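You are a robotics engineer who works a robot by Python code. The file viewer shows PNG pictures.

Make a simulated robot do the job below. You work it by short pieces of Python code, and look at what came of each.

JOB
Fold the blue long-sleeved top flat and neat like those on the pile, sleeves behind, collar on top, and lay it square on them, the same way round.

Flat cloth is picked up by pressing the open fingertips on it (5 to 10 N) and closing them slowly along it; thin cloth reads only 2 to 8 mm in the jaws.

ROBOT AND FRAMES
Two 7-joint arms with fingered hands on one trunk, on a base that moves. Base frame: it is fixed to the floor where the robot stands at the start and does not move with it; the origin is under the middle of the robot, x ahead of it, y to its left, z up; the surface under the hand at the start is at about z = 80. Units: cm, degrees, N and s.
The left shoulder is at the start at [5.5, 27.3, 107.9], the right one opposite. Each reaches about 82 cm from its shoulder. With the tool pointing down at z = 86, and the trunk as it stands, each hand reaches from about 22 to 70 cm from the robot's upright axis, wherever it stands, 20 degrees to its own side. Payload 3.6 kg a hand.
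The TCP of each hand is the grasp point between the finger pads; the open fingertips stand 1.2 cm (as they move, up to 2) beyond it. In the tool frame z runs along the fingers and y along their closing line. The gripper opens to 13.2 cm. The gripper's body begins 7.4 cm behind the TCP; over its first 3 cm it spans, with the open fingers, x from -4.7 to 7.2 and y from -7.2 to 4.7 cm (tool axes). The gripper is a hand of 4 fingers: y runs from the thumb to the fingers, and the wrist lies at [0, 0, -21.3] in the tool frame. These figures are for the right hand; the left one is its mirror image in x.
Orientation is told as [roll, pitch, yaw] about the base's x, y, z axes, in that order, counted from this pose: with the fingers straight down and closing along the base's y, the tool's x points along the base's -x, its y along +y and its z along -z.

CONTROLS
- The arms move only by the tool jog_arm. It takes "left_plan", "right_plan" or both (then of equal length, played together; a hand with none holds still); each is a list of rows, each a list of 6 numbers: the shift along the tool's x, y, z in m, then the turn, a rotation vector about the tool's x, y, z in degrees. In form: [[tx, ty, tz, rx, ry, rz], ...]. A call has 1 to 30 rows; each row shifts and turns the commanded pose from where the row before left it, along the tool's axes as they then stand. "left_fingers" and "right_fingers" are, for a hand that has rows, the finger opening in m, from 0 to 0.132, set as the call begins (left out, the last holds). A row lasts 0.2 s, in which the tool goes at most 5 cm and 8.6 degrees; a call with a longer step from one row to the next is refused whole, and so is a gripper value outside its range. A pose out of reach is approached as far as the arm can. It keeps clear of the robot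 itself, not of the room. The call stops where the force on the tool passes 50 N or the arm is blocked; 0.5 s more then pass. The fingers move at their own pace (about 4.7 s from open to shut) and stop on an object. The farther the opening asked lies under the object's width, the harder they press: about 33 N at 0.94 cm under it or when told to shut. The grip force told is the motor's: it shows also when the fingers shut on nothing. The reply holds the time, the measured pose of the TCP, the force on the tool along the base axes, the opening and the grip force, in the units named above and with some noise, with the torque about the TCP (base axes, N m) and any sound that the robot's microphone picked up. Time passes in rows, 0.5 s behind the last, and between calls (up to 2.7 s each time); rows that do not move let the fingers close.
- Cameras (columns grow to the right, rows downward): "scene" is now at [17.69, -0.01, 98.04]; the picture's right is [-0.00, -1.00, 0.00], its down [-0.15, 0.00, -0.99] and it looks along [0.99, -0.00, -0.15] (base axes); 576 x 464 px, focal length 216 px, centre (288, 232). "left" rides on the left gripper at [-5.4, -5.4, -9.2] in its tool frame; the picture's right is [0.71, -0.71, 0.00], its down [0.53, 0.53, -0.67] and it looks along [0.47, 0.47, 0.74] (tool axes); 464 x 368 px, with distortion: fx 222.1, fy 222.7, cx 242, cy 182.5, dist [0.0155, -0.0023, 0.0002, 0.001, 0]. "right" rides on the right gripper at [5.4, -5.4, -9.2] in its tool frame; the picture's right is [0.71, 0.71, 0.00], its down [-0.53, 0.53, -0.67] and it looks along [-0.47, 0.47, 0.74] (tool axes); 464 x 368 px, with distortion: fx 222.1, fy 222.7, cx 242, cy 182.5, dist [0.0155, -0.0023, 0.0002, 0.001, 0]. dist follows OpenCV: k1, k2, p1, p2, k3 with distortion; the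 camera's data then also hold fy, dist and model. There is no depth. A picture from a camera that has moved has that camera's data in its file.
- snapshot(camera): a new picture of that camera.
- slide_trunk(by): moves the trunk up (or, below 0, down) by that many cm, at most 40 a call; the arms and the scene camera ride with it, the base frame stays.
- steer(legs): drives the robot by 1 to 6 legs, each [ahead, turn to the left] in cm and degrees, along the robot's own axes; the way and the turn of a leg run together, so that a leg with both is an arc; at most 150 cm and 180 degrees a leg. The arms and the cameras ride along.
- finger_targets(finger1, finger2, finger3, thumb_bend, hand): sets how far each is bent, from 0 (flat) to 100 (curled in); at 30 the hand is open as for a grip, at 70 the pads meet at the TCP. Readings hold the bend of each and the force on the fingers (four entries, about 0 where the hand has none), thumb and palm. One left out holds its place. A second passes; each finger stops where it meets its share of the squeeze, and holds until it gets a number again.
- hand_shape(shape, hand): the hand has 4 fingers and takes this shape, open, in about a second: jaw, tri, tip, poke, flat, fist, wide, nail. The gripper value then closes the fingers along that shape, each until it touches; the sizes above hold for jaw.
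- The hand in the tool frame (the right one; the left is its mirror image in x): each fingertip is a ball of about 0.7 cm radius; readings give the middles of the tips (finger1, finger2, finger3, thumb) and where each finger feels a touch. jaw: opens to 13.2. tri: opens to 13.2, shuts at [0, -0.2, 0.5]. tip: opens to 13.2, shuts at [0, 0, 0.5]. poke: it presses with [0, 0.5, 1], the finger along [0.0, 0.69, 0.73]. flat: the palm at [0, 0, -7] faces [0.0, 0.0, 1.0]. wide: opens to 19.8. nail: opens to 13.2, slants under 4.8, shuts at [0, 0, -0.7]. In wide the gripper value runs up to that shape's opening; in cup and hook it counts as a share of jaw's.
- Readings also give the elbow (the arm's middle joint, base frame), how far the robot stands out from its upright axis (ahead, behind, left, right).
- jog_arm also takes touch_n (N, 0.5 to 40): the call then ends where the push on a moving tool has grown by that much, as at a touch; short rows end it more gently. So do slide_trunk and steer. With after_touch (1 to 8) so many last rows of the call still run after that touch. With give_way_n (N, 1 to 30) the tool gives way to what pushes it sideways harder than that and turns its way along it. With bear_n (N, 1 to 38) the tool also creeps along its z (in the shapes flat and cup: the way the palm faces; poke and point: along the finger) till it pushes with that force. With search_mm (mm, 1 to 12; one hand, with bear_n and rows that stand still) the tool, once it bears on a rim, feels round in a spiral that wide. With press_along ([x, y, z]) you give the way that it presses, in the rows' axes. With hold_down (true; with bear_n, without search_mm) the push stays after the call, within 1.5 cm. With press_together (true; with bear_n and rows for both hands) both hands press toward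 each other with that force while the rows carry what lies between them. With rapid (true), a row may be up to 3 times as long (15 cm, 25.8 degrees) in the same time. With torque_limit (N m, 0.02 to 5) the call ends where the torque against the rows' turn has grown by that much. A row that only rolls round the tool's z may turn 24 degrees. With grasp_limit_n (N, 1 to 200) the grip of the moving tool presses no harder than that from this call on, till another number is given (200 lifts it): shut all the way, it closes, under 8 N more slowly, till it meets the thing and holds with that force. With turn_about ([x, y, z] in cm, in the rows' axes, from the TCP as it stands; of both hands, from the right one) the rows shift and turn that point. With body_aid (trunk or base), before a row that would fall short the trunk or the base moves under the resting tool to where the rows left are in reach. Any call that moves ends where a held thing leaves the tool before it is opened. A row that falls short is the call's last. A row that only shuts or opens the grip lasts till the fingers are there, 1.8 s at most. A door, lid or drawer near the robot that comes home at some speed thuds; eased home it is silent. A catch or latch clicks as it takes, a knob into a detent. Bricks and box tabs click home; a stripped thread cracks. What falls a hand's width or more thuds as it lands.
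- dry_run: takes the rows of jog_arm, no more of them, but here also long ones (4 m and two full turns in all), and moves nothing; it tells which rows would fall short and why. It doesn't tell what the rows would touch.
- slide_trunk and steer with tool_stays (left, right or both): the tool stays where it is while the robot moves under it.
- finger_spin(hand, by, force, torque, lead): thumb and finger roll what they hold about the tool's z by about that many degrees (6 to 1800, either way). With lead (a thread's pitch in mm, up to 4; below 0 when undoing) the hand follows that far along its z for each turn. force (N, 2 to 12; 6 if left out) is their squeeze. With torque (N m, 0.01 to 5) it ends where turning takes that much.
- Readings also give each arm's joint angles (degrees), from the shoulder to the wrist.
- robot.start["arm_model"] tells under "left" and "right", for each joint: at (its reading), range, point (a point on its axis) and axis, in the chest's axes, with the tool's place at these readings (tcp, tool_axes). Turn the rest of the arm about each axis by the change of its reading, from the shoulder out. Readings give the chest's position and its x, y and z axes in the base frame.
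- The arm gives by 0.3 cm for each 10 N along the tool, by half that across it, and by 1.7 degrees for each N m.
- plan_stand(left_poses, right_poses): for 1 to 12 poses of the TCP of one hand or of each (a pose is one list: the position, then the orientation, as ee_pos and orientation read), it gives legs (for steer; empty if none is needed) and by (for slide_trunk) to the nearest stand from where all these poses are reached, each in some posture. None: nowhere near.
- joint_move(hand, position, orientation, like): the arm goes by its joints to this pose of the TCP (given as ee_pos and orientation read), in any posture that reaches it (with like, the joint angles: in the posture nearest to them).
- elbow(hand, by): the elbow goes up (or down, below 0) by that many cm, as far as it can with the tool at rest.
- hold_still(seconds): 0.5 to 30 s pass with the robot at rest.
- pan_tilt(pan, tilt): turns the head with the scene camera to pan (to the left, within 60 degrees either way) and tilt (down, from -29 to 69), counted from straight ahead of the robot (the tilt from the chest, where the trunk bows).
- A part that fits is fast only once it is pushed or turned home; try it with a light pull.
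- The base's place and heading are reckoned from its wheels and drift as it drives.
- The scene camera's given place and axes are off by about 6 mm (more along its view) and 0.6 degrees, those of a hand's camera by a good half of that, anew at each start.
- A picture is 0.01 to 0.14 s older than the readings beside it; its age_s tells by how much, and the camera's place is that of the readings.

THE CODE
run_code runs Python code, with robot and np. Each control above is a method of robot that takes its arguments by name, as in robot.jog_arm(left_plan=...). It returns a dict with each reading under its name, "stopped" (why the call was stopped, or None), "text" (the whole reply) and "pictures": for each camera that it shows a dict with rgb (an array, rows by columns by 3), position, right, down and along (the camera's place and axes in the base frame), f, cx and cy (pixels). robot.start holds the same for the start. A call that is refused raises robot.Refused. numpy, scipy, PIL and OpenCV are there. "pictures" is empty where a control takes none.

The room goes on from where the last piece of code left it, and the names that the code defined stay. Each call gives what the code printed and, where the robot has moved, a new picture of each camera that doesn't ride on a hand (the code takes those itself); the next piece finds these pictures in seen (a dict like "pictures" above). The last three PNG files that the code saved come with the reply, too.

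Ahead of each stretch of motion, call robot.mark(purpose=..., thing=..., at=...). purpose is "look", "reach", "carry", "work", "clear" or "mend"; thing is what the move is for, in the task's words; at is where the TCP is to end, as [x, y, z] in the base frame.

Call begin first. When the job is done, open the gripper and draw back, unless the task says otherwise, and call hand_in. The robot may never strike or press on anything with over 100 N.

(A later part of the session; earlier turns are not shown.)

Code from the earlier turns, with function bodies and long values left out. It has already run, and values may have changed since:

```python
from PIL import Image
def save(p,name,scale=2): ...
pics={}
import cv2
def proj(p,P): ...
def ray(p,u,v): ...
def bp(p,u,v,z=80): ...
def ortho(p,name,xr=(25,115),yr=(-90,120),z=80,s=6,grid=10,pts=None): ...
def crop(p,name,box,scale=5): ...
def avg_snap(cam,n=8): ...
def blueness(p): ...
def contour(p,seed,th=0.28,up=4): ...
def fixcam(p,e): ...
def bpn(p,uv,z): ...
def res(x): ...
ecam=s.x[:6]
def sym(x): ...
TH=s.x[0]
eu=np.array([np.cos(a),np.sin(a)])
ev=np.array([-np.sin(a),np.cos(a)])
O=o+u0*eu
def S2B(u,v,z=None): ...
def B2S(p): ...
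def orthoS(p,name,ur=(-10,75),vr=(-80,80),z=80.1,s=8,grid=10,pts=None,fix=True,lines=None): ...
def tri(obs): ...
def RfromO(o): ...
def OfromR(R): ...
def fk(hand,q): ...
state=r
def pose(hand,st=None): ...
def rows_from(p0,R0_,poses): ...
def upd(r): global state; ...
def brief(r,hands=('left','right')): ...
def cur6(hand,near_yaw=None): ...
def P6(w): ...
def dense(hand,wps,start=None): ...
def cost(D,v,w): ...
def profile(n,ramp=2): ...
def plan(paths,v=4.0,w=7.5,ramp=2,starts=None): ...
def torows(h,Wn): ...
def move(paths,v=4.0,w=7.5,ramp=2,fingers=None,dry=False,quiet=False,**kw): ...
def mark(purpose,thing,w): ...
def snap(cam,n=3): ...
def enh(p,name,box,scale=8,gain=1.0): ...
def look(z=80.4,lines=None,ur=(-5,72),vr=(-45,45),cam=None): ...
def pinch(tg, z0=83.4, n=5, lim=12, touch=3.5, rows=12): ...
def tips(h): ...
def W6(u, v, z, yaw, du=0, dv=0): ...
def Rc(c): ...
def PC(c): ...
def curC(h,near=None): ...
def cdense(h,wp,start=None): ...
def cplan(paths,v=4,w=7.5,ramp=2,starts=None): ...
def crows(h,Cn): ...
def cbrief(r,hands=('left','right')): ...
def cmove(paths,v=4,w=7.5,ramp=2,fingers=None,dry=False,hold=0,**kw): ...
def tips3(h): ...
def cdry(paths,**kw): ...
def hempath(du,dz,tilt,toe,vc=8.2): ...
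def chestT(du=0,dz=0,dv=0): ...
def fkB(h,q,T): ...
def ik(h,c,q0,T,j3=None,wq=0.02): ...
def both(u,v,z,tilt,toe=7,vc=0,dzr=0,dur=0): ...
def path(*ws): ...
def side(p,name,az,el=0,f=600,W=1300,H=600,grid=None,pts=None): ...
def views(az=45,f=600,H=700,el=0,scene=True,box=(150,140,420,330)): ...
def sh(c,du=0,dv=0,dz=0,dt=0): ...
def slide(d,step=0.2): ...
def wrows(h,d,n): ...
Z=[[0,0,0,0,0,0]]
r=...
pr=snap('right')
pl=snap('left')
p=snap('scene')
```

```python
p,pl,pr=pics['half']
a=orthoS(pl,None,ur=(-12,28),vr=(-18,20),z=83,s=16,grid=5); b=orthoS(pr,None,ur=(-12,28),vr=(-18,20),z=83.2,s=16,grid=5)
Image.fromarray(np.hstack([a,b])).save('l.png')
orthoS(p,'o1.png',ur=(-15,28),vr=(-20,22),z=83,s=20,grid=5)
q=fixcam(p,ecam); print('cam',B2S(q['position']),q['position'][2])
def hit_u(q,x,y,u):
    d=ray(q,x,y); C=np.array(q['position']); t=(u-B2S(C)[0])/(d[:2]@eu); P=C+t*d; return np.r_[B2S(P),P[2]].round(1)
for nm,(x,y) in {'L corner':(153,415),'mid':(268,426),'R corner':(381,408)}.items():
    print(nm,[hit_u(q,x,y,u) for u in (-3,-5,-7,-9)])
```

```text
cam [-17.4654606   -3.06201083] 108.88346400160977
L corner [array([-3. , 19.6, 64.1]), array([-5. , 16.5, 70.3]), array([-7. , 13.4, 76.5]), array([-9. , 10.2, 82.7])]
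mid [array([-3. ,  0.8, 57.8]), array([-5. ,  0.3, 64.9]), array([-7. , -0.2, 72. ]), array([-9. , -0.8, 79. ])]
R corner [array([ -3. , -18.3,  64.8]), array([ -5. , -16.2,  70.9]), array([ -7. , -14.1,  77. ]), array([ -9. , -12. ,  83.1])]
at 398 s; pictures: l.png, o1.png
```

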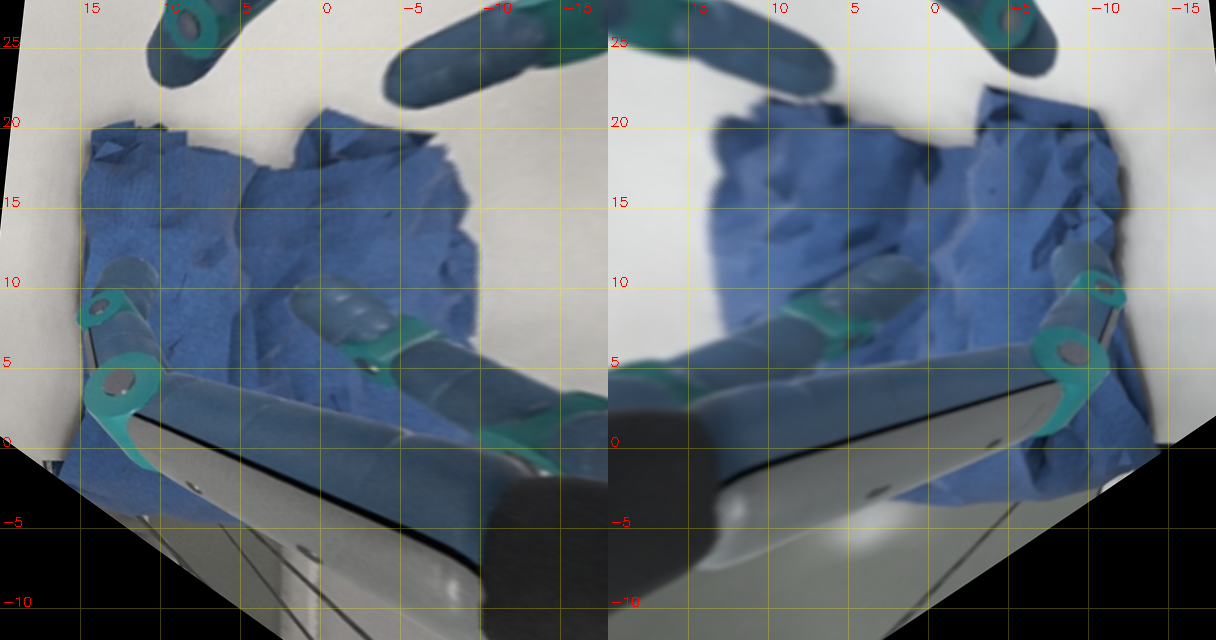

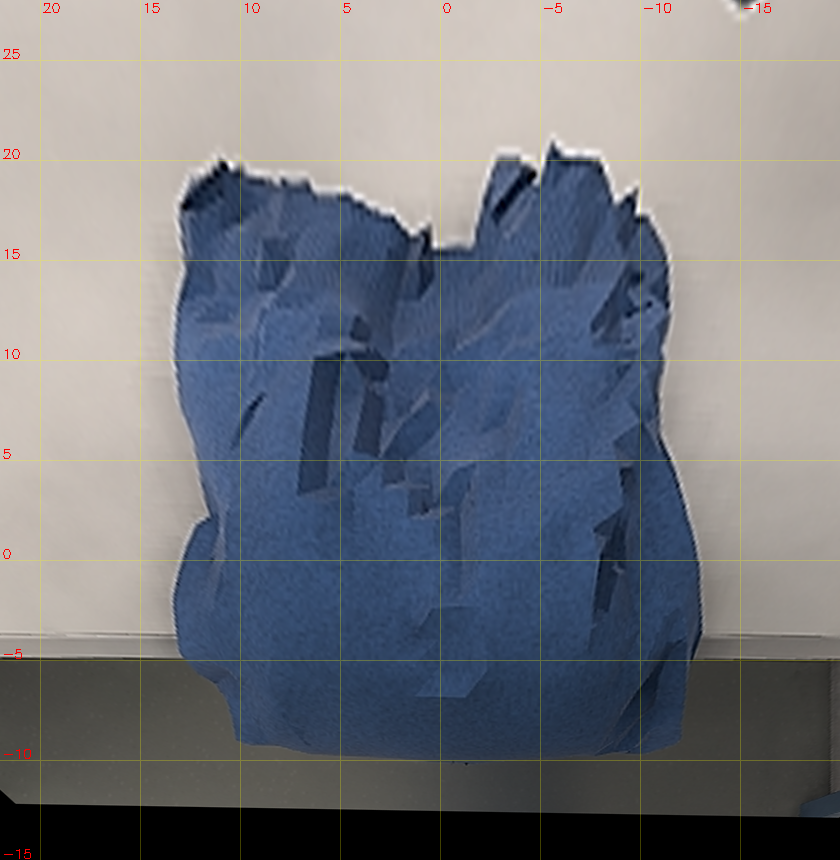

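```python
def desc(p): 
    a=np.array(p['along']); return (B2S(p['position']).round(0).tolist(),round(p['position'][2]),'az',round(np.degrees(np.arctan2(a[:2]@ev,a[:2]@eu))),'el',round(np.degrees(np.arcsin(a[2]))),'hand' if 'dist' in p else 'scene')
for k,v in pics.items():
    if isinstance(v,dict): print(k,desc(v))
    else: print(k,[desc(x) for x in v if isinstance(x,dict)])
```

```text
A ([-22.0, 3.0], 123, 'az', -4, 'el', -42, 'scene')
B ([-25.0, 11.0], 125, 'az', 48, 'el', -32, 'scene')
Hleft ([15.0, 15.0], 149, 'az', 131, 'el', -48, 'hand')
Hright ([-6.0, -19.0], 152, 'az', 41, 'el', -48, 'hand')
C ([-25.0, 3.0], 119, 'az', -4, 'el', -69, 'scene')
S0 ([-21.0, 3.0], 98, 'az', -4, 'el', -9, 'scene')
L1 ([30.0, 63.0], 96, 'az', 178, 'el', -48, 'hand')
L2 ([29.0, 63.0], 90, 'az', 178, 'el', -48, 'hand')
L3 ([31.0, 61.0], 90, 'az', 178, 'el', -48, 'hand')
L4 ([31.0, 58.0], 98, 'az', 174, 'el', -48, 'hand')
L5 ([26.0, 26.0], 114, 'az', 133, 'el', -48, 'hand')
D ([-6.0, 4.0], 106, 'az', 0, 'el', -40, 'scene')
E ([58.0, 26.0], 108, 'az', 145, 'el', -48, 'hand')
F ([-5.0, 0.0], 107, 'az', -6, 'el', -36, 'scene')
Fl ([58.0, 2.0], 107, 'az', 148, 'el', -53, 'hand')
G ([-7.0, 1.0], 106, 'az', 5, 'el', -40, 'scene')
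I ([-23.0, -3.0], 108, 'az', 1, 'el', -32, 'scene')
r_e0 ([-17.0, -20.0], 85, 'az', 49, 'el', -4, 'hand')
l_e0 ([-17.0, 24.0], 93, 'az', -49, 'el', -8, 'hand')
s_d1 ([-33.0, -3.0], 108, 'az', 0, 'el', -32, 'scene')
s_d2 ([-33.0, -3.0], 108, 'az', 0, 'el', -32, 'scene')
s_d3 ([-33.0, -3.0], 108, 'az', 0, 'el', -32, 'scene')
s_d4 ([-33.0, -3.0], 108, 'az', 0, 'el', -32, 'scene')
dragA [([-53.0, -3.0], 108, 'az', -1, 'el', -32, 'scene'), ([-34.0, 16.0], 106, 'az', -62, 'el', -37, 'hand'), ([-34.0, -16.0], 106, 'az', 61, 'el', -37, 'hand')]
loop [([-29.0, -3.0], 108, 'az', 0, 'el', -32, 'scene'), ([-11.0, 16.0], 106, 'az', -61, 'el', -37, 'hand'), ([-10.0, -16.0], 106, 'az', 62, 'el', -37, 'hand')]
half [([-17.0, -3.0], 108, 'az', 0, 'el', -32, 'scene'), ([10.0, 21.0], 105, 'az', -74, 'el', -44, 'hand'), ([10.0, -20.0], 105, 'az', 74, 'el', -44, 'hand')]
at 398 s; pictures: none, as the robot has not moved
```

```python
save(pics['B'],'a.png'); save(pics['S0'],'b.png'); save(pics['Hleft'],'c.png')
```

```text
at 398 s; pictures: a.png, b.png, c.png
```

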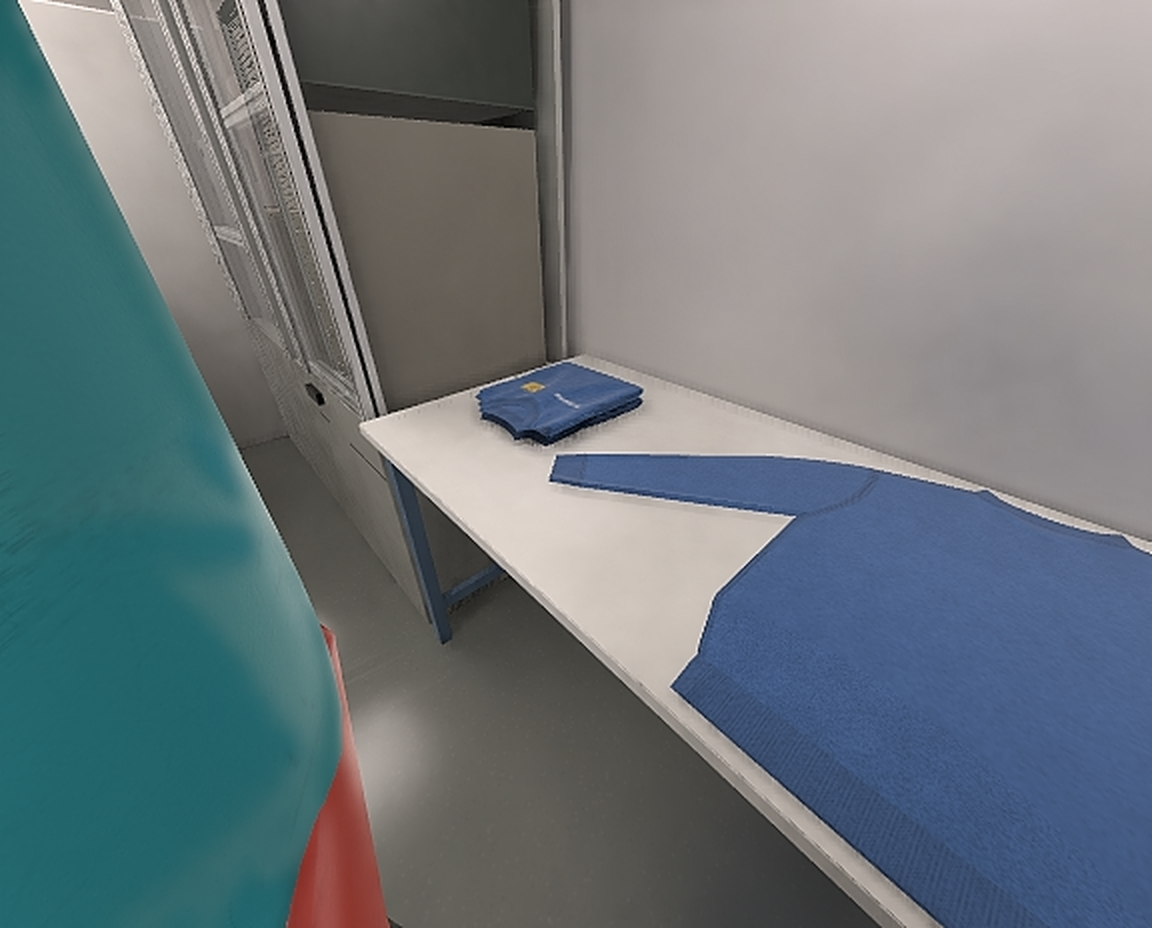

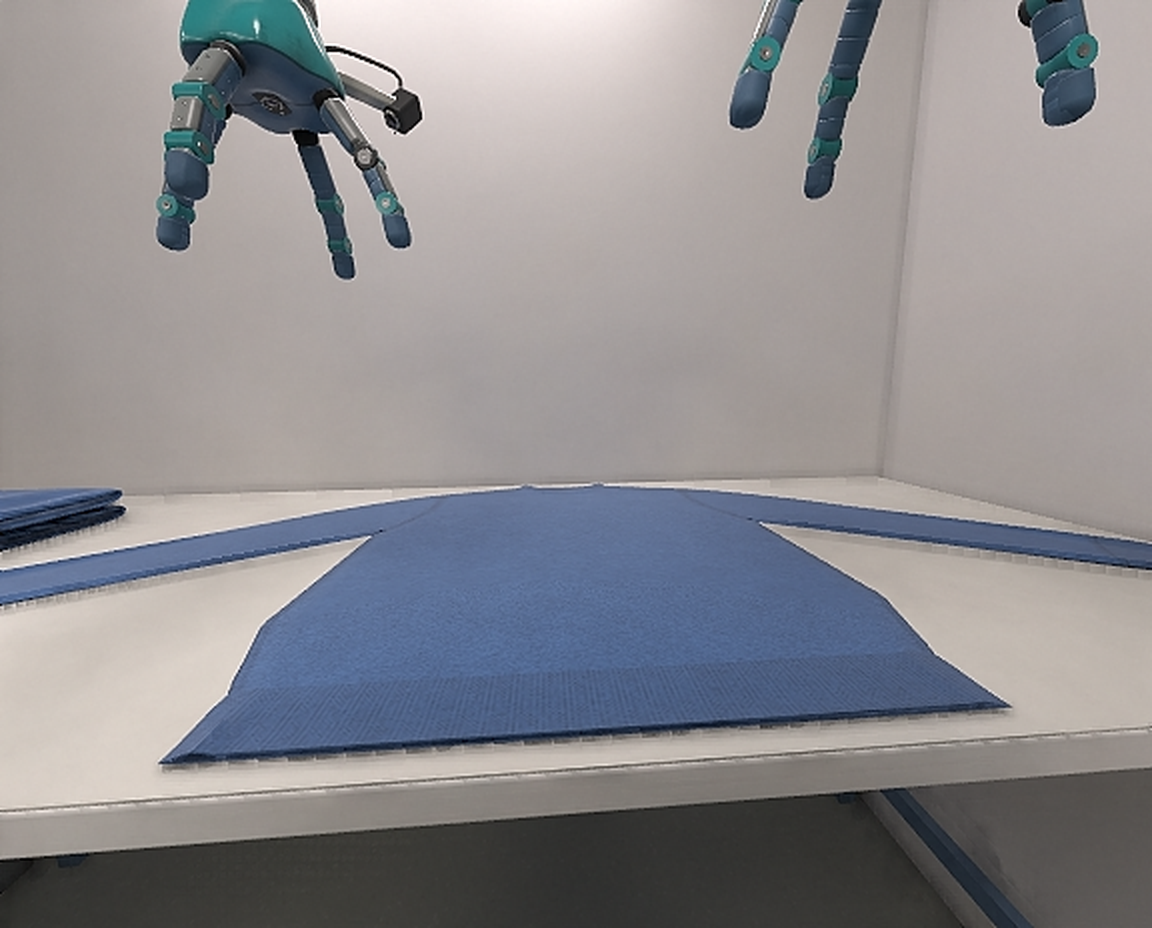

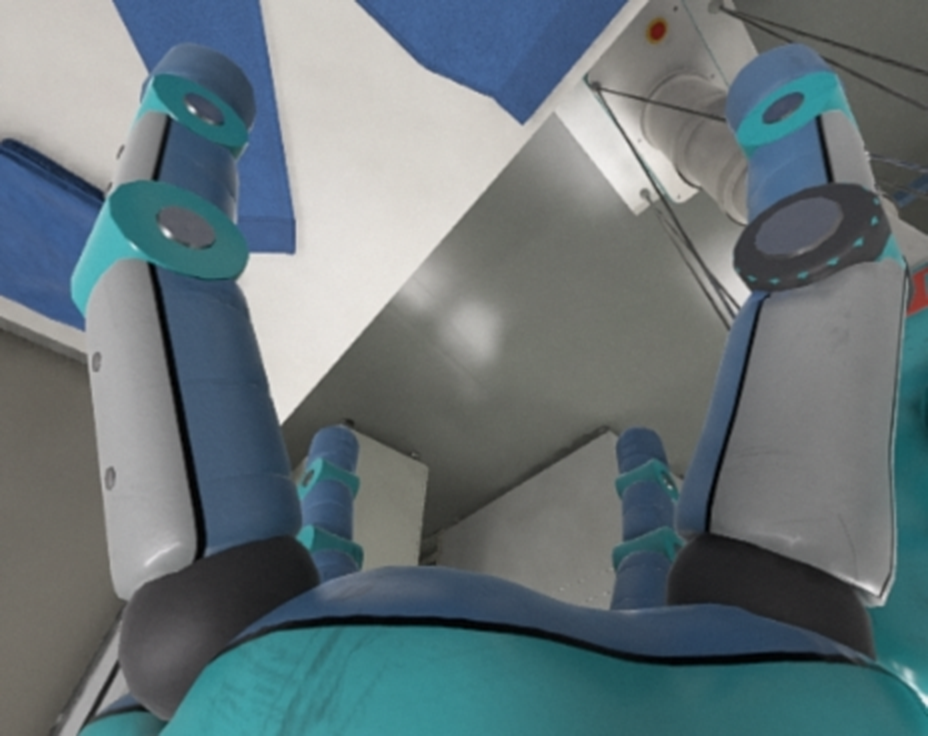

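```python
q=fixcam(pics['B'],ecam)
for nm,(x,y,z) in {'cab corner floor':(428,620,0),'leg floor':(446,642,0),'table corner':(359,424,79.8),'table far corner':(578,355,79.8)}.items(): print(nm,B2S(bp(q,x/2,y/2,z)).round(1))
q2=fixcam(pics['dragA'][0],ecam); crop(pics['dragA'][0],'a.png',(0,120,160,400),4)
for nm,(x,y,z) in {'cab corner floor':(36,367,0),'leg floor':(55,367,0)}.items(): print(nm,B2S(bp(q2,x,y,z)).round(1))
def Tat(u,v,zc):
    ax=B2S(state['robot x, y, heading'][:2]); return chestT(u-ax[0],zc-state['chest position'][2],v-ax[1])
for h in ('left','right'):
    p_,R_,pts=fkB(h,state[h+'_joint angles'],chestT()); print(h,[np.r_[B2S(x),x[2]].round(1) for x in pts])
print('grip')
for h,sg,y0 in (('right',-1,45),('left',1,135)):
    for au,zc in ((-50,108),(-50,103),(-55,103)):
        T=Tat(au,-3.3,zc); q0=np.array([20,15,-65,80,-70,-60,-30.])
        for c in ([-11,8,73,125,4],[-4.8,8,77.5,125,4],[-4,8,90,85,4],[-4,8,103,55,4]):
            cc=[c[0],sg*c[1]+0.5,c[2],c[3],-sg*c[4],0,y0]; q0,e,el=ik(h,cc,q0,T,-68); print(h,au,zc,c,q0.round(0),round(e,1),el.round(0))
print('lay')
for h,sg,y0 in (('right',-1,45),('left',1,135)):
    for au,av,zc in ((-17,86,105),(-17,82,105)):
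        T=Tat(au,av,zc); q0=np.array([80,20,-75,80,70,-80,-60.])
        for c in ([29,8,103,55,4],[40,8,94,35,4],[50,8,87,20,4],[50,8,87,10,4],[55,8,89,30,4]):
            cc=[c[0],86+sg*c[1],c[2],c[3],-sg*c[4],0,y0]; q0,e,el=ik(h,cc,q0,T,-80); print(h,au,av,zc,c,q0.round(0),round(e,1),el.round(0))
```

```text
cab corner floor [  2.1 118.6]
leg floor [  2.5 106.5]
table corner [ -1.9 112.1]
table far corner [ 68.7 113.2]
cab corner floor [  2.3 117.7]
leg floor [  2.1 108.5]
left [array([-32. ,  18.2, 118.7]), array([-30. ,  24.5, 120.1]), array([-22.7,  30.4, 119.9]), array([ -3.8,  41.7, 119.2]), array([  0.8,  33.3, 118.1]), array([  4.7,  14.2, 116.2]), array([  6.5,  14.1, 111.1])]
right [array([-32.3, -24.7, 118.7]), array([-30.3, -31. , 120.4]), array([-21.8, -34.9, 120.6]), array([ -0.7, -41.3, 120.6]), array([  3.1, -32.5, 119.2]), array([  5.1, -13.2, 116.5]), array([  7. , -13. , 111.3])]
grip
right -50 108 [-11, 8, 73, 125, 4] [  15.    1.  -68.   55. -120.  -86.   -3.] 0.0 [-39. -29.  78.]
right -50 108 [-4.8, 8, 77.5, 125, 4] [  23.    5.  -68.   61. -111.  -81.   -7.] 0.0 [-35. -31.  79.]
right -50 108 [-4, 8, 90, 85, 4] [ 40.  20. -68. 120. -40. -89. -62.] 0.0 [-26. -37.  85.]
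right -50 108 [-4, 8, 103, 55, 4] [  93.   35.  -68.  124.   45. -102.  -38.] 0.0 [-15. -37. 114.]
right -50 103 [-11, 8, 73, 125, 4] [  14.    7.  -68.   73. -117.  -80.  -13.] 0.0 [-40. -33.  73.]
right -50 103 [-4.8, 8, 77.5, 125, 4] [  24.   10.  -68.   76. -106.  -77.  -17.] 0.0 [-34. -33.  75.]
right -50 103 [-4, 8, 90, 85, 4] [ 49.  21. -68. 125. -31. -98. -63.] 0.0 [-22. -37.  84.]
right -50 103 [-4, 8, 103, 55, 4] [102.  38. -68. 121.  54. -99. -38.] 0.0 [-17. -37. 115.]
right -55 103 [-11, 8, 73, 125, 4] [  22.    6.  -68.   65. -112.  -81.   -9.] 0.0 [-41. -31.  74.]
right -55 103 [-4.8, 8, 77.5, 125, 4] [  32.    8.  -68.   66. -101.  -77.  -12.] 0.0 [-36. -32.  77.]
right -55 103 [-4, 8, 90, 85, 4] [ 55.  24. -68. 117. -25. -92. -56.] 0.0 [-25. -38.  88.]
right -55 103 [-4, 8, 103, 55, 4] [ 99.  38. -68. 112.  51. -93. -46.] 0.0 [-21. -38. 113.]
left -50 108 [-11, 8, 73, 125, 4] [  12.   15.  -68.   67. -117.  -86.   -2.] 0.0 [-40.  30.  78.]
left -50 108 [-4.8, 8, 77.5, 125, 4] [  21.   18.  -68.   73. -108.  -81.   -6.] 0.0 [-35.  31.  80.]
left -50 108 [-4, 8, 90, 85, 4] [ 38.  36. -68. 130. -36. -88. -57.] 0.0 [-27.  39.  88.]
left -50 108 [-4, 8, 103, 55, 4] [ 90.  51. -68. 134.  47. -96. -39.] 0.0 [-18.  38. 115.]
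left -50 103 [-11, 8, 73, 125, 4] [  12.   20.  -68.   83. -114.  -81.  -11.] 0.0 [-40.  33.  74.]
left -50 103 [-4.8, 8, 77.5, 125, 4] [  22.   23.  -68.   86. -104.  -78.  -15.] 0.0 [-35.  34.  76.]
left -50 103 [-4, 8, 90, 85, 4] [ 48.  38. -68. 135. -28. -96. -57.] 0.0 [-23.  38.  87.]
left -50 103 [-4, 8, 103, 55, 4] [100.  55. -68. 132.  57. -93. -41.] 0.0 [-19.  39. 115.]
left -55 103 [-11, 8, 73, 125, 4] [  19.   19.  -68.   76. -109.  -81.   -8.] 0.0 [-41.  32.  75.]
left -55 103 [-4.8, 8, 77.5, 125, 4] [ 29.  21. -68.  78. -99. -77. -10.] 0.0 [-36.  32.  77.]
left -55 103 [-4, 8, 90, 85, 4] [ 53.  40. -68. 127. -22. -89. -52.] 0.0 [-27.  39.  90.]
left -55 103 [-4, 8, 103, 55, 4] [ 97.  54. -68. 122.  53. -88. -48.] 0.0 [-24.  39. 114.]
lay
right -17 86 105 [29, 8, 103, 55, 4] [108.  48. -80. 128.  56. -88. -32.] 0.0 [ 14.  48. 120.]
right -17 86 105 [40, 8, 94, 35, 4] [ 97.  40. -80.  94.  67. -74. -60.] 0.0 [ 17.  50. 113.]
right -17 86 105 [50, 8, 87, 20, 4] [ 94.  16. -80.  36.  86. -71. -99.] 0.0 [ 18.  62. 108.]
right -17 86 105 [50, 8, 87, 10, 4] [  96.    5.  -80.   11.   94.  -77. -115.] 2.0 [ 17.  68. 107.]
right -17 86 105 [55, 8, 89, 30, 4] [  96.    5.  -80.   11.   87.  -61. -112.] 0.1 [ 17.  68. 107.]
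right -17 82 105 [29, 8, 103, 55, 4] [110.  40. -80. 122.  56. -90. -30.] 0.0 [ 15.  48. 120.]
right -17 82 105 [40, 8, 94, 35, 4] [ 98.  33. -80.  89.  67. -75. -58.] 0.0 [ 18.  50. 113.]
right -17 82 105 [50, 8, 87, 20, 4] [  97.    2.  -80.   14.   89.  -71. -108.] 0.0 [ 16.  66. 107.]
right -17 82 105 [50, 8, 87, 10, 4] [  97.    2.  -80.   11.   94.  -75. -111.] 3.3 [ 16.  66. 107.]
right -17 82 105 [55, 8, 89, 30, 4] [  97.    2.  -80.   11.   85.  -60. -108.] 1.5 [ 16.  66. 107.]
left -17 86 105 [29, 8, 103, 55, 4] [108.  48. -80. 129.  56. -89. -31.] 0.0 [ 14. 124. 120.]
left -17 86 105 [40, 8, 94, 35, 4] [ 96.  41. -80.  95.  67. -75. -59.] 0.0 [ 17. 122. 113.]
left -17 86 105 [50, 8, 87, 20, 4] [ 93.  18. -80.  39.  85. -71. -98.] 0.0 [ 19. 110. 108.]
left -17 86 105 [50, 8, 87, 10, 4] [  96.    6.  -80.   11.   94.  -78. -115.] 1.7 [ 17. 104. 108.]
left -17 86 105 [55, 8, 89, 30, 4] [  96.    1.  -80.    2.   89.  -61. -117.] 0.1 [ 16. 102. 107.]
left -17 82 105 [29, 8, 103, 55, 4] [107.  57. -80. 133.  56. -86. -34.] 0.0 [ 12. 124. 120.]
left -17 82 105 [40, 8, 94, 35, 4] [ 95.  47. -80. 100.  68. -73. -61.] 0.0 [ 16. 121. 113.]
left -17 82 105 [50, 8, 87, 20, 4] [ 91.  25. -80.  47.  85. -71. -97.] 0.0 [ 19. 111. 108.]
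left -17 82 105 [50, 8, 87, 10, 4] [  95.    9.  -80.   11.   95.  -80. -118.] 0.6 [ 18. 102. 108.]
left -17 82 105 [55, 8, 89, 30, 4] [  96.    5.  -80.    2.   91.  -63. -122.] 1.3 [ 17.  99. 107.]
at 398 s; pictures: a.png
```

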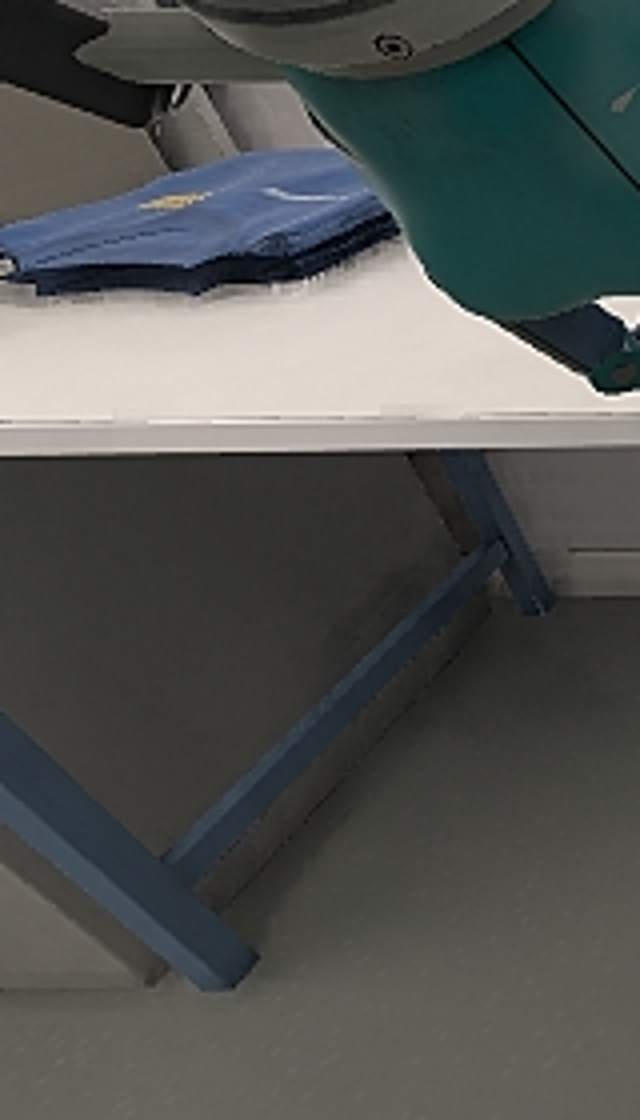

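```python
for k in ('A','C','Hright'): save(pics[k],k+'.png')
print(robot.start['text'][:1500]); print([k for k in robot.start.keys()])
print(robot.start.get('stands out'),state['stands out'])
```

```text
t: 0.0
left_ee_pos: [47.72, 19.34, 109.51]
left_orientation: [0.3, 0.3, -0.4]
left_contact_force: [0.0, 0.0, 0.0]
left_torque: [0.0, 0.0, 0.0]
left_gripper_width: 13.2
left_gripper_force: 0.0
left_shape: jaw
left_bend: [30.0, 30.0, 30.0, 30.0]
left_finger forces: [0.0, 0.0, 0.1, 0.0, 0.0, 0.0]
left_fingertips: [[-7.33, 0.01, 0.46], [0.02, 7.34, 0.42], [7.32, 0.06, 0.51], [0.04, -7.36, 0.45]]
left_joint angles: [124.7, 56.8, -90.7, 83.0, -56.6, 98.2, -39.0]
left_elbow: [28.2, 39.89, 125.5]
right_ee_pos: [39.17, -15.26, 112.5]
right_orientation: [0.0, -0.2, -0.2]
right_contact_force: [0.0, 0.0, 0.0]
right_torque: [0.0, 0.0, 0.0]
right_gripper_width: 13.2
right_gripper_force: 0.1
right_shape: jaw
right_bend: [30.0, 30.0, 30.0, 30.0]
right_finger forces: [0.1, 0.0, 0.0, 0.0, 0.1, 0.1]
right_fingertips: [[7.15, 0.09, 0.48], [0.0, 7.2, 0.55], [-7.17, -0.03, 0.55], [-0.02, -7.39, 0.47]]
right_joint angles: [146.1, 57.9, -107.5, 97.1, -40.6, 88.7, 147.5]
right_elbow: [21.84, -38.49, 132.29]
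trunk travel left (down, up): [-32.7, 34.8]
robot x, y, heading: [0.26, -0.41, -0.2]
stands out: [56.0, 25.0, 47.0, 46.0]
chest position: [1.7, 0.0, 105.01]
chest axes: [[0.997, 0.0, -0.0772], [0.0, 1.0, 0.0], [0.0772, 0.0, 0.997]]
head pan, tilt: [0.0, 8.5]
['stopped', 'text', 't', 'left_ee_pos', 'left_orientation', 'left_contact_force', 'left_torque', 'left_gripper_width', 'left_gripper_force', 'left_shape', 'left_bend', 'left_finger forces', 'left_fingertips', 'left_joint angles', 'left_elbow', 'right_ee_pos', 'right_orientation', 'right_contact_force', 'right_torque', 'right_gripper_width', 'right_gripper_force', 'right_shape', 'right_bend', 'right_finger forces', 'right_fingertips', 'right_joint angles', 'right_elbow', 'trunk travel left (down, up)', 'robot x, y, heading', 'stands out', 'chest position', 'chest axes', 'head pan, tilt', 'pictures', 'arm_model']
[56.0, 25.0, 47.0, 46.0] [51.0, 26.0, 51.0, 44.0]
at 398 s; pictures: A.png, C.png, Hright.png
```

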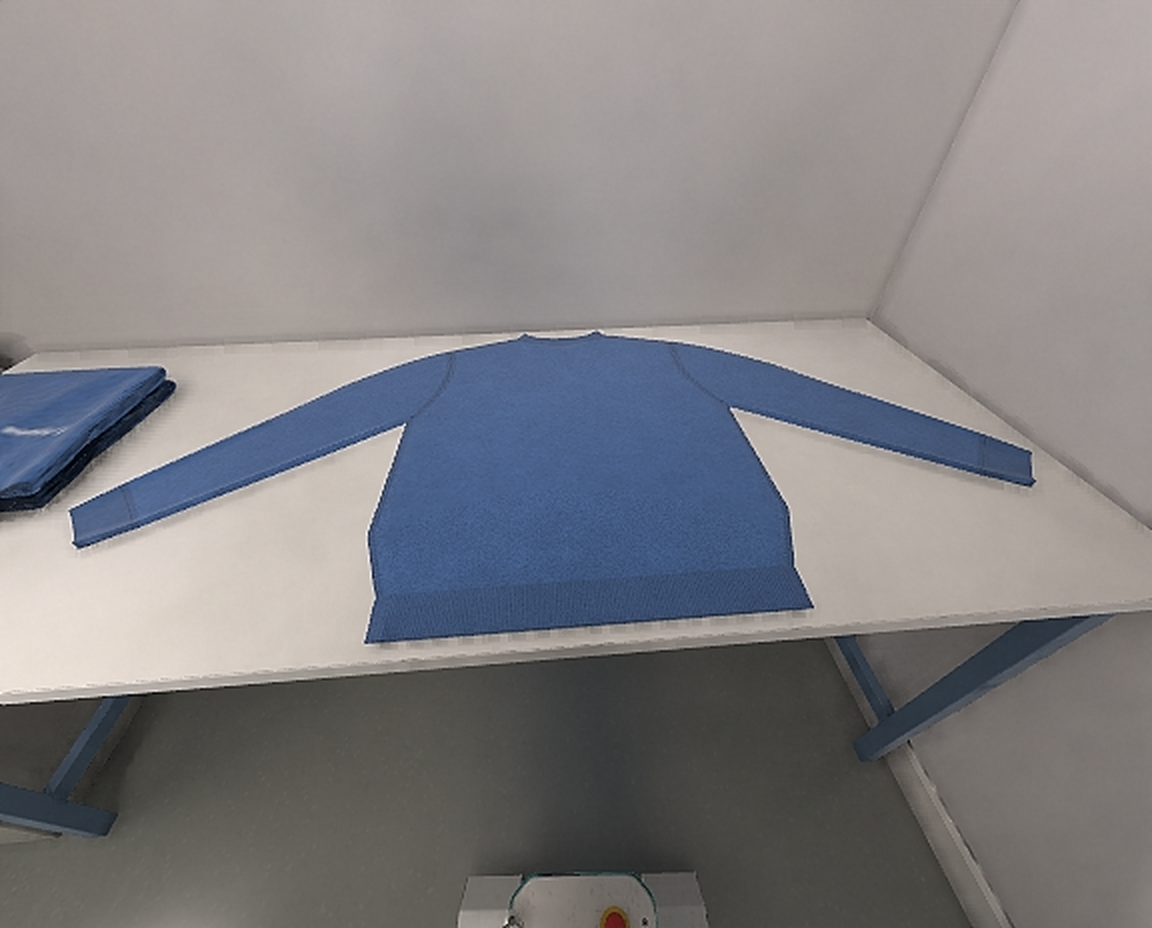

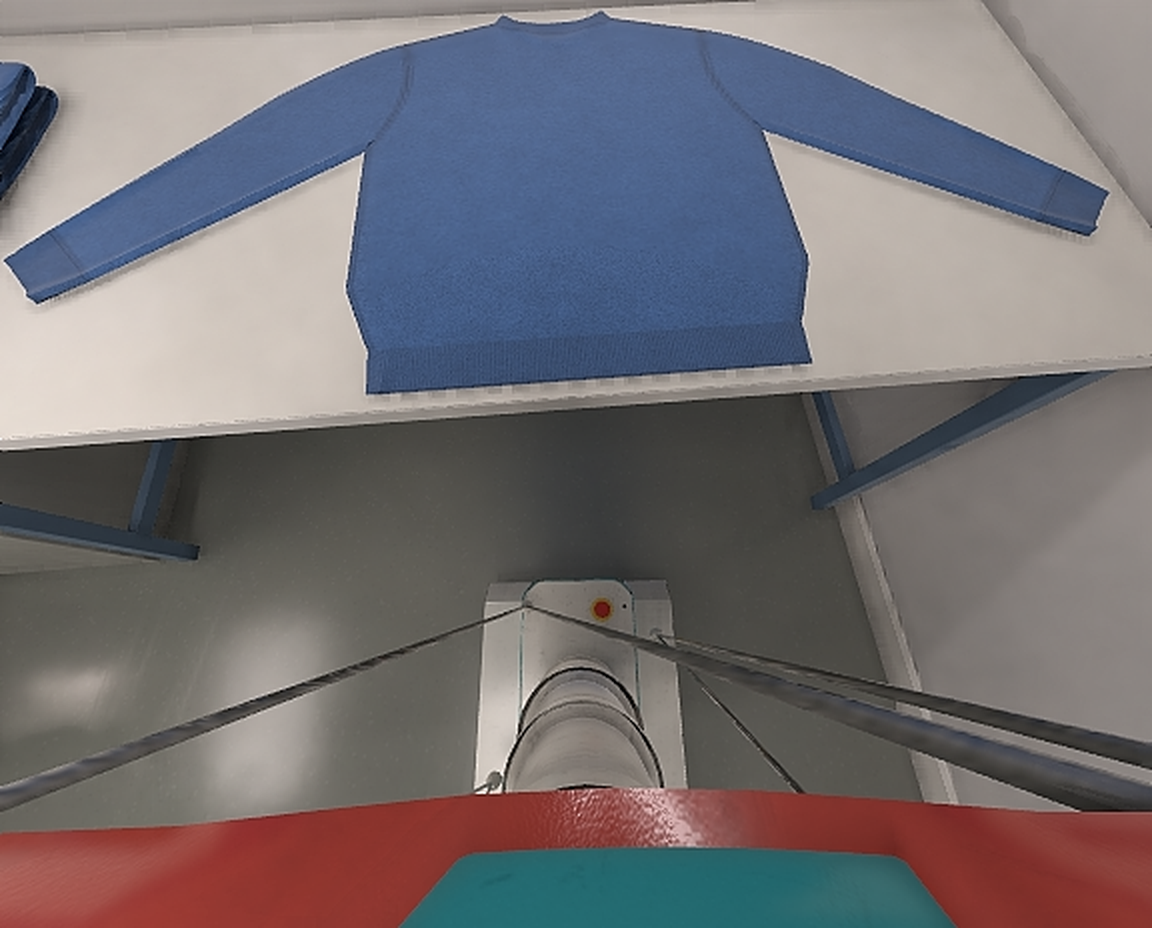

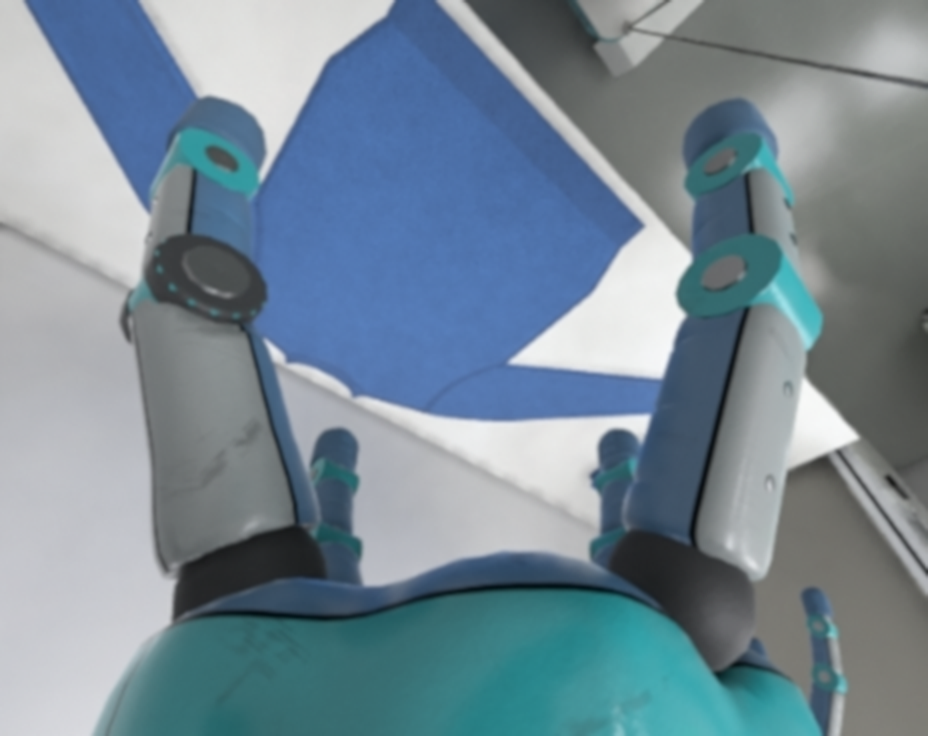

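```python
qc=fixcam(pics['C'],ecam); qa=fixcam(pics['A'],ecam)
for z in (5,12,20):
    print(z,[bp(qc,x/2,y/2,z)[:2].round(1) for x,y in ((490,583),(667,580),(484,602),(672,600),(474,792),(687,790))])
print(tri([(qc,484/2,602/2),(qa,459/2,910/2)]),tri([(qc,490/2,583/2),(qa,467/2,877/2)]))
print('leg',[B2S(bp(qc,x/2,y/2,0)).round(1) for x,y in ((199,546),(197,560))],[B2S(bp(qa,x/2,y/2,0)).round(1) for x,y in ((116,812),(108,837),(62,836))])
print('right leg',[B2S(bp(qc,x/2,y/2,0)).round(1) for x,y in ((811,497),(818,511))])
```

```text
5 [array([25.2, 22.6]), array([ 25.3, -23.2]), array([20.5, 23.8]), array([ 20.3, -24. ]), array([-19.6,  23.6]), array([-19.9, -23.6])]
12 [array([24.5, 21.2]), array([ 24.6, -21.7]), array([20.1, 22.4]), array([ 19.9, -22.5]), array([-17.5,  22.2]), array([-17.8, -22.1])]
20 [array([23.7, 19.7]), array([ 23.8, -20.1]), array([19.7, 20.8]), array([ 19.5, -20.8]), array([-15.2,  20.5]), array([-15.5, -20.5])]
(array([20.17722086, 22.34689727, 11.71066808]), [array([ 0.2, -0.1]), array([-0.3,  0.1])]) (array([24.61544625, 21.59857539, 10.71131424]), [array([-0.3,  0. ]), array([ 0.4, -0.1])])
leg [array([  5. , 106.5]), array([  1.1, 106.2])] [array([  5.3, 107.1]), array([  0.8, 105.7]), array([  1.8, 116. ])]
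right leg [array([  5. , -66.6]), array([  0.8, -67.4])]
at 398 s; pictures: none, as the robot has not moved
```

```python
mark('reach','hanging fold of the blue top',[-14,0,72])
r=upd(robot.steer(legs=[[-21,0.3]])); cbrief(r,())
pth=path(both(-13,11,93,60,toe=5,dzr=0.2,dur=0.6),both(-15,9.5,87,112,toe=4,dzr=0.2,dur=0.6))
d=cmove(pth,v=3,w=7.5,dry=True)
if 'every row is in reach' in d['text']:
    r=cmove(pth,v=3,w=7.5,fingers={'left':9,'right':9})
    r=upd(robot.slide_trunk(by=-13.5)); cbrief(r)
    pl,pr=views(az=40,el=12,f=500,H=800,scene=False); p=snap('scene'); save(p,'s.png'); pics['fold0']=(p,pl,pr)
```

```text
t 400.0 stopped: None axis [-55.2  -3.6] hd 0.2 chest z 118.61
15 rows: every row is in reach
left fingertips at the last pose, as now bent (base frame): [[24.8, 9.5, 84.6], [24.8, 4.0, 84.6], [22.7, 4.0, 89.7], [22.7, 9.5, 89.7]]
right fingertips at the last pose, as now bent (base frame): [[27.0, -14.7, 84.9], [26.2, -9.2, 84.9], [24.1, -9.5, 90.0], [24.9, -15.0, 90.0]]
t 403.4 stopped: None axis [-55.2  -3.6] hd 0.2 chest z 118.61
  left [-15.1, 9.5, 87.0, 112.2, -4.0, -0.1, 135.1] F [3.0, 0.3, 1.6] w 8.9 gf 0.0 ff [0.0, 0.0, 0.0, 0.1, 0.0, 0.0] elb [-35.  35.] 94.92 q [35.1, 27.4, -99.0, 93.0, -78.3, -100.2, -18.6]
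  right [-14.5, -9.5, 87.3, 112.0, 4.0, 0.1, 45.1] F [-1.6, 0.4, -2.6] w 8.85 gf 0.1 ff [0.0, 0.0, 0.0, 0.0, 0.0, 0.1] elb [-29. -33.] 97.4 q [49.0, 13.6, -113.2, 86.0, -60.0, -113.5, -16.5]
t 405.6 stopped: None axis [-55.2  -3.6] hd 0.2 chest z 105.1
  left [-15.1, 9.5, 73.6, 112.2, -4.0, -0.1, 135.1] F [2.9, 0.8, 1.3] w 8.9 gf 0.1 ff [0.0, 0.0, 0.1, 0.1, 0.0, 0.1] elb [-45.  36.] 76.31 q [13.5, 25.7, -69.3, 94.7, -101.6, -74.5, -19.9]
  right [-14.5, -9.5, 73.8, 111.8, 4.0, 0.0, 45.2] F [-1.5, 0.7, -2.8] w 8.85 gf 0.0 ff [0.0, 0.1, 0.1, 0.1, 0.1, 0.0] elb [-39. -37.] 76.71 q [25.0, 18.1, -81.2, 88.4, -91.3, -85.3, -25.7]
at 406 s; pictures: scene, l.png, r.png, s.png
```

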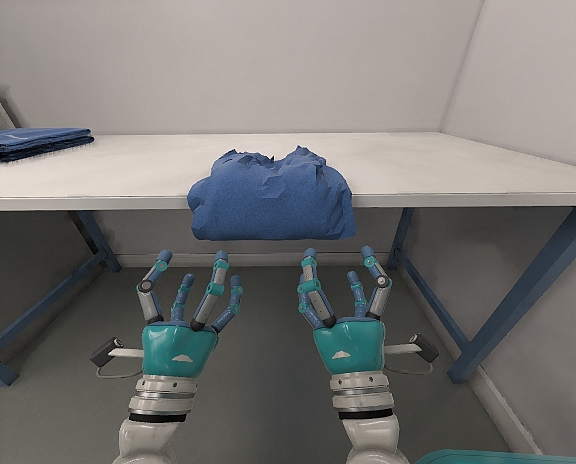

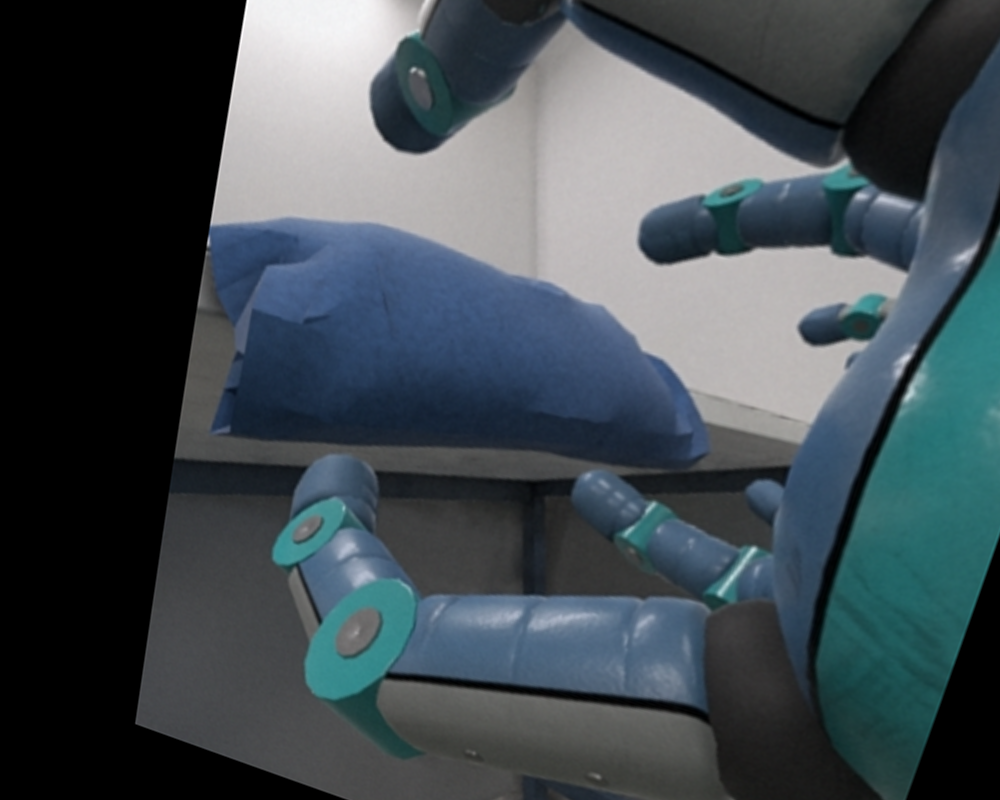

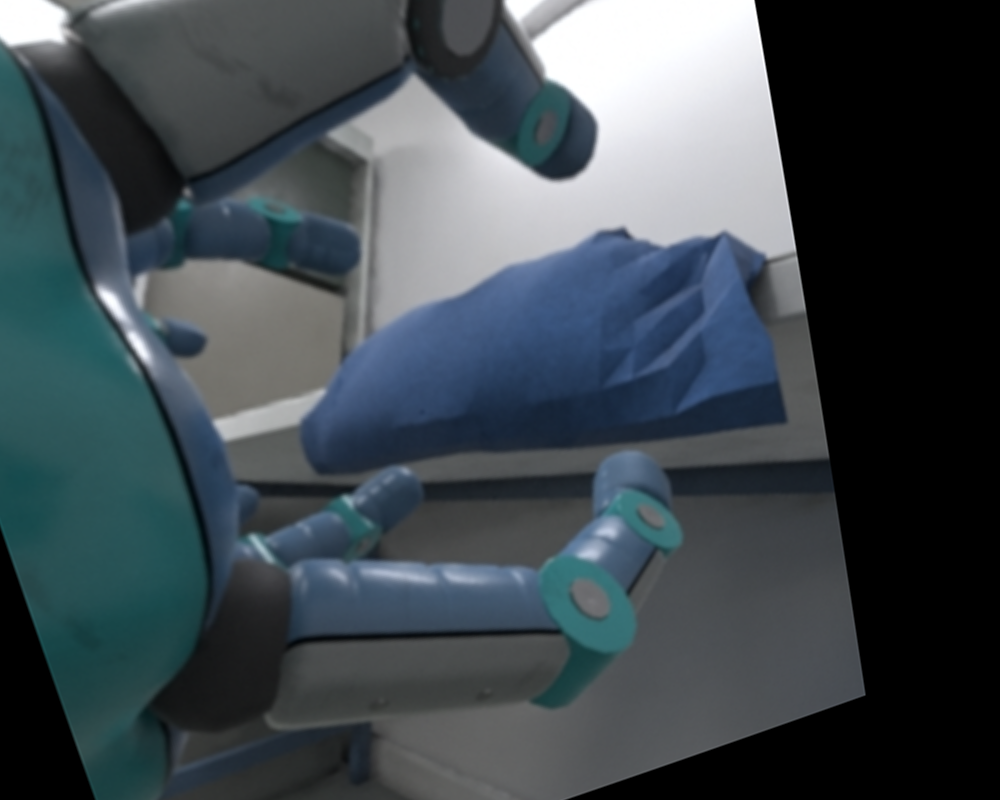

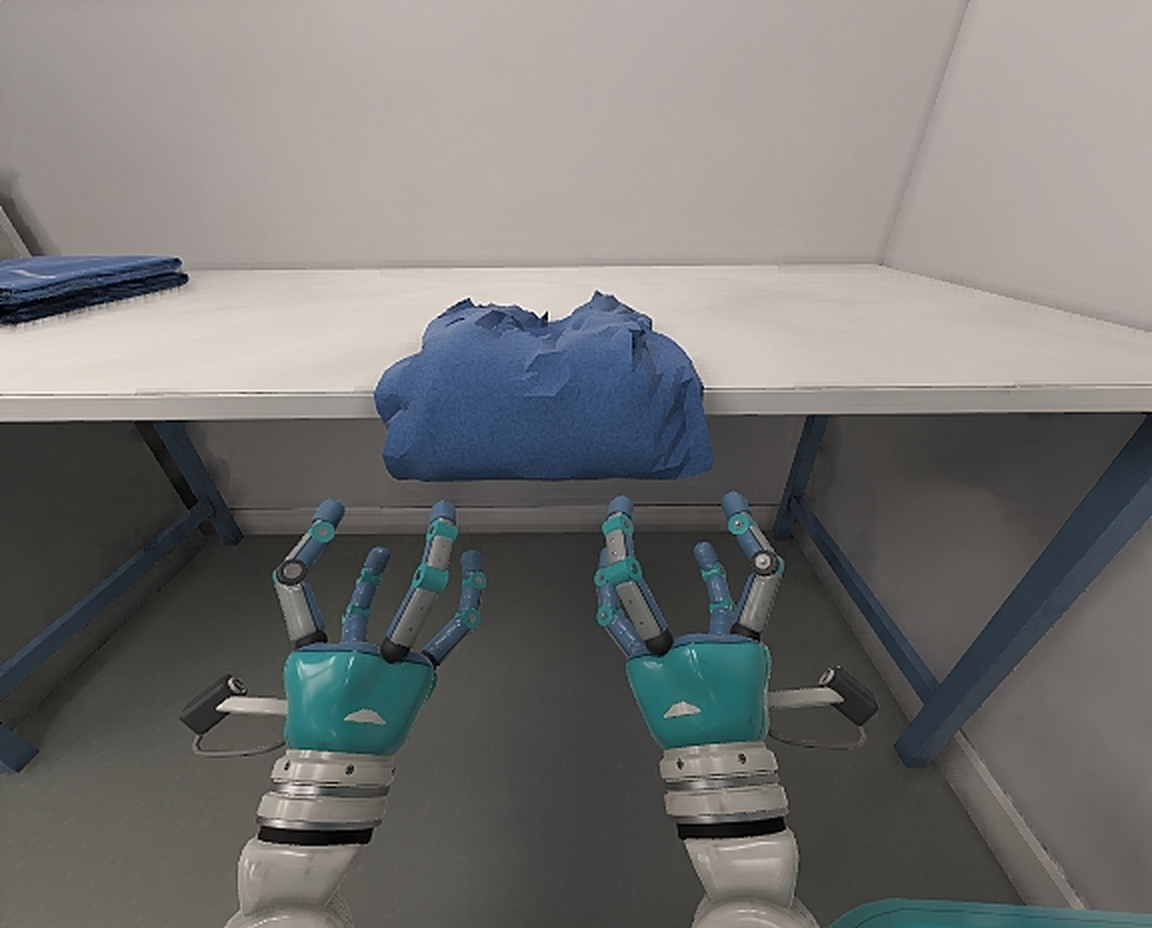

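```python
p,pl,pr=pics['fold0']; q=fixcam(p,ecam)
def unside(p,az,el,f,W,H,x,y):
    a=np.radians(az+TH); e=np.radians(el); fw=np.array([np.cos(a)*np.cos(e),np.sin(a)*np.cos(e),np.sin(e)]); rt=np.array([np.sin(a),-np.cos(a),0]); dn=np.cross(fw,rt)
    uv=proj(p,np.array(p['position'])+fw+(x-W/2)/f*rt+(y-H/2)/f*dn); return (p,uv[0],uv[1])
Lx=lambda x,y:unside(pl,-40,12,500,1000,800,x,y); Rx=lambda x,y:unside(pr,40,12,500,1000,800,x,y)
def T3(o): X,e=tri(o); return np.r_[B2S(X),X[2]].round(1),e
print('R corner',T3([Rx(787,422),Lx(707,455),(q,356,233.5)]))
print('L corner',T3([Lx(211,433),Rx(325,473),(q,196,238)]))
def mask(p):
    im=p['rgb'].astype(int); return (im[...,2]-im[...,0]>18)&(im[...,2]>im[...,1]+8)
ims=[]
for v0 in (9,0,-9):
    us=np.arange(-14,6,0.05); zs=np.arange(90,68,-0.05); U,Zz=np.meshgrid(us,zs)
    P=np.stack([O[0]+U*eu[0]+v0*ev[0],O[1]+U*eu[1]+v0*ev[1],Zz],-1); acc=np.zeros(U.shape+(3,),np.uint8)
    for k,(pp,du,dz) in enumerate(((q,0,0),(pl,0,0),(pr,0.7,0.2))):
        uv=proj(pp,P+np.r_[du*eu,dz]).astype(np.float32); acc[...,k]=cv2.remap(mask(pp).astype(np.uint8)*200,uv[...,0],uv[...,1],cv2.INTER_LINEAR)
    px=lambda u,z:(int((u+14)*20),int((90-z)*20))
    for u in range(-14,6,2): cv2.line(acc,px(u,68),px(u,90),(90,90,90),1); cv2.putText(acc,str(u),px(u,68.3),0,0.4,(255,255,255),1)
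    for z in range(70,90,2): cv2.line(acc,px(-14,z),px(6,z),(90,90,90),1); cv2.putText(acc,str(z),px(-14,z),0,0.4,(255,255,255),1)
    cv2.rectangle(acc,px(-2.3,79.8),px(6,77.3),(255,128,0),2); ims.append(acc)
Image.fromarray(np.hstack(ims)).save('a.png')
```

```text
R corner (array([ -5.6, -15. ,  73.4]), [array([-8. , -3.8]), array([-1.1, -2. ]), array([-0.1,  2.8])])
L corner (array([-3.6, 14.4, 72.5]), [array([-0.5, -0.6]), array([0.8, 2.5]), array([ 1.4, -1.9])])
at 406 s; pictures: a.png
```

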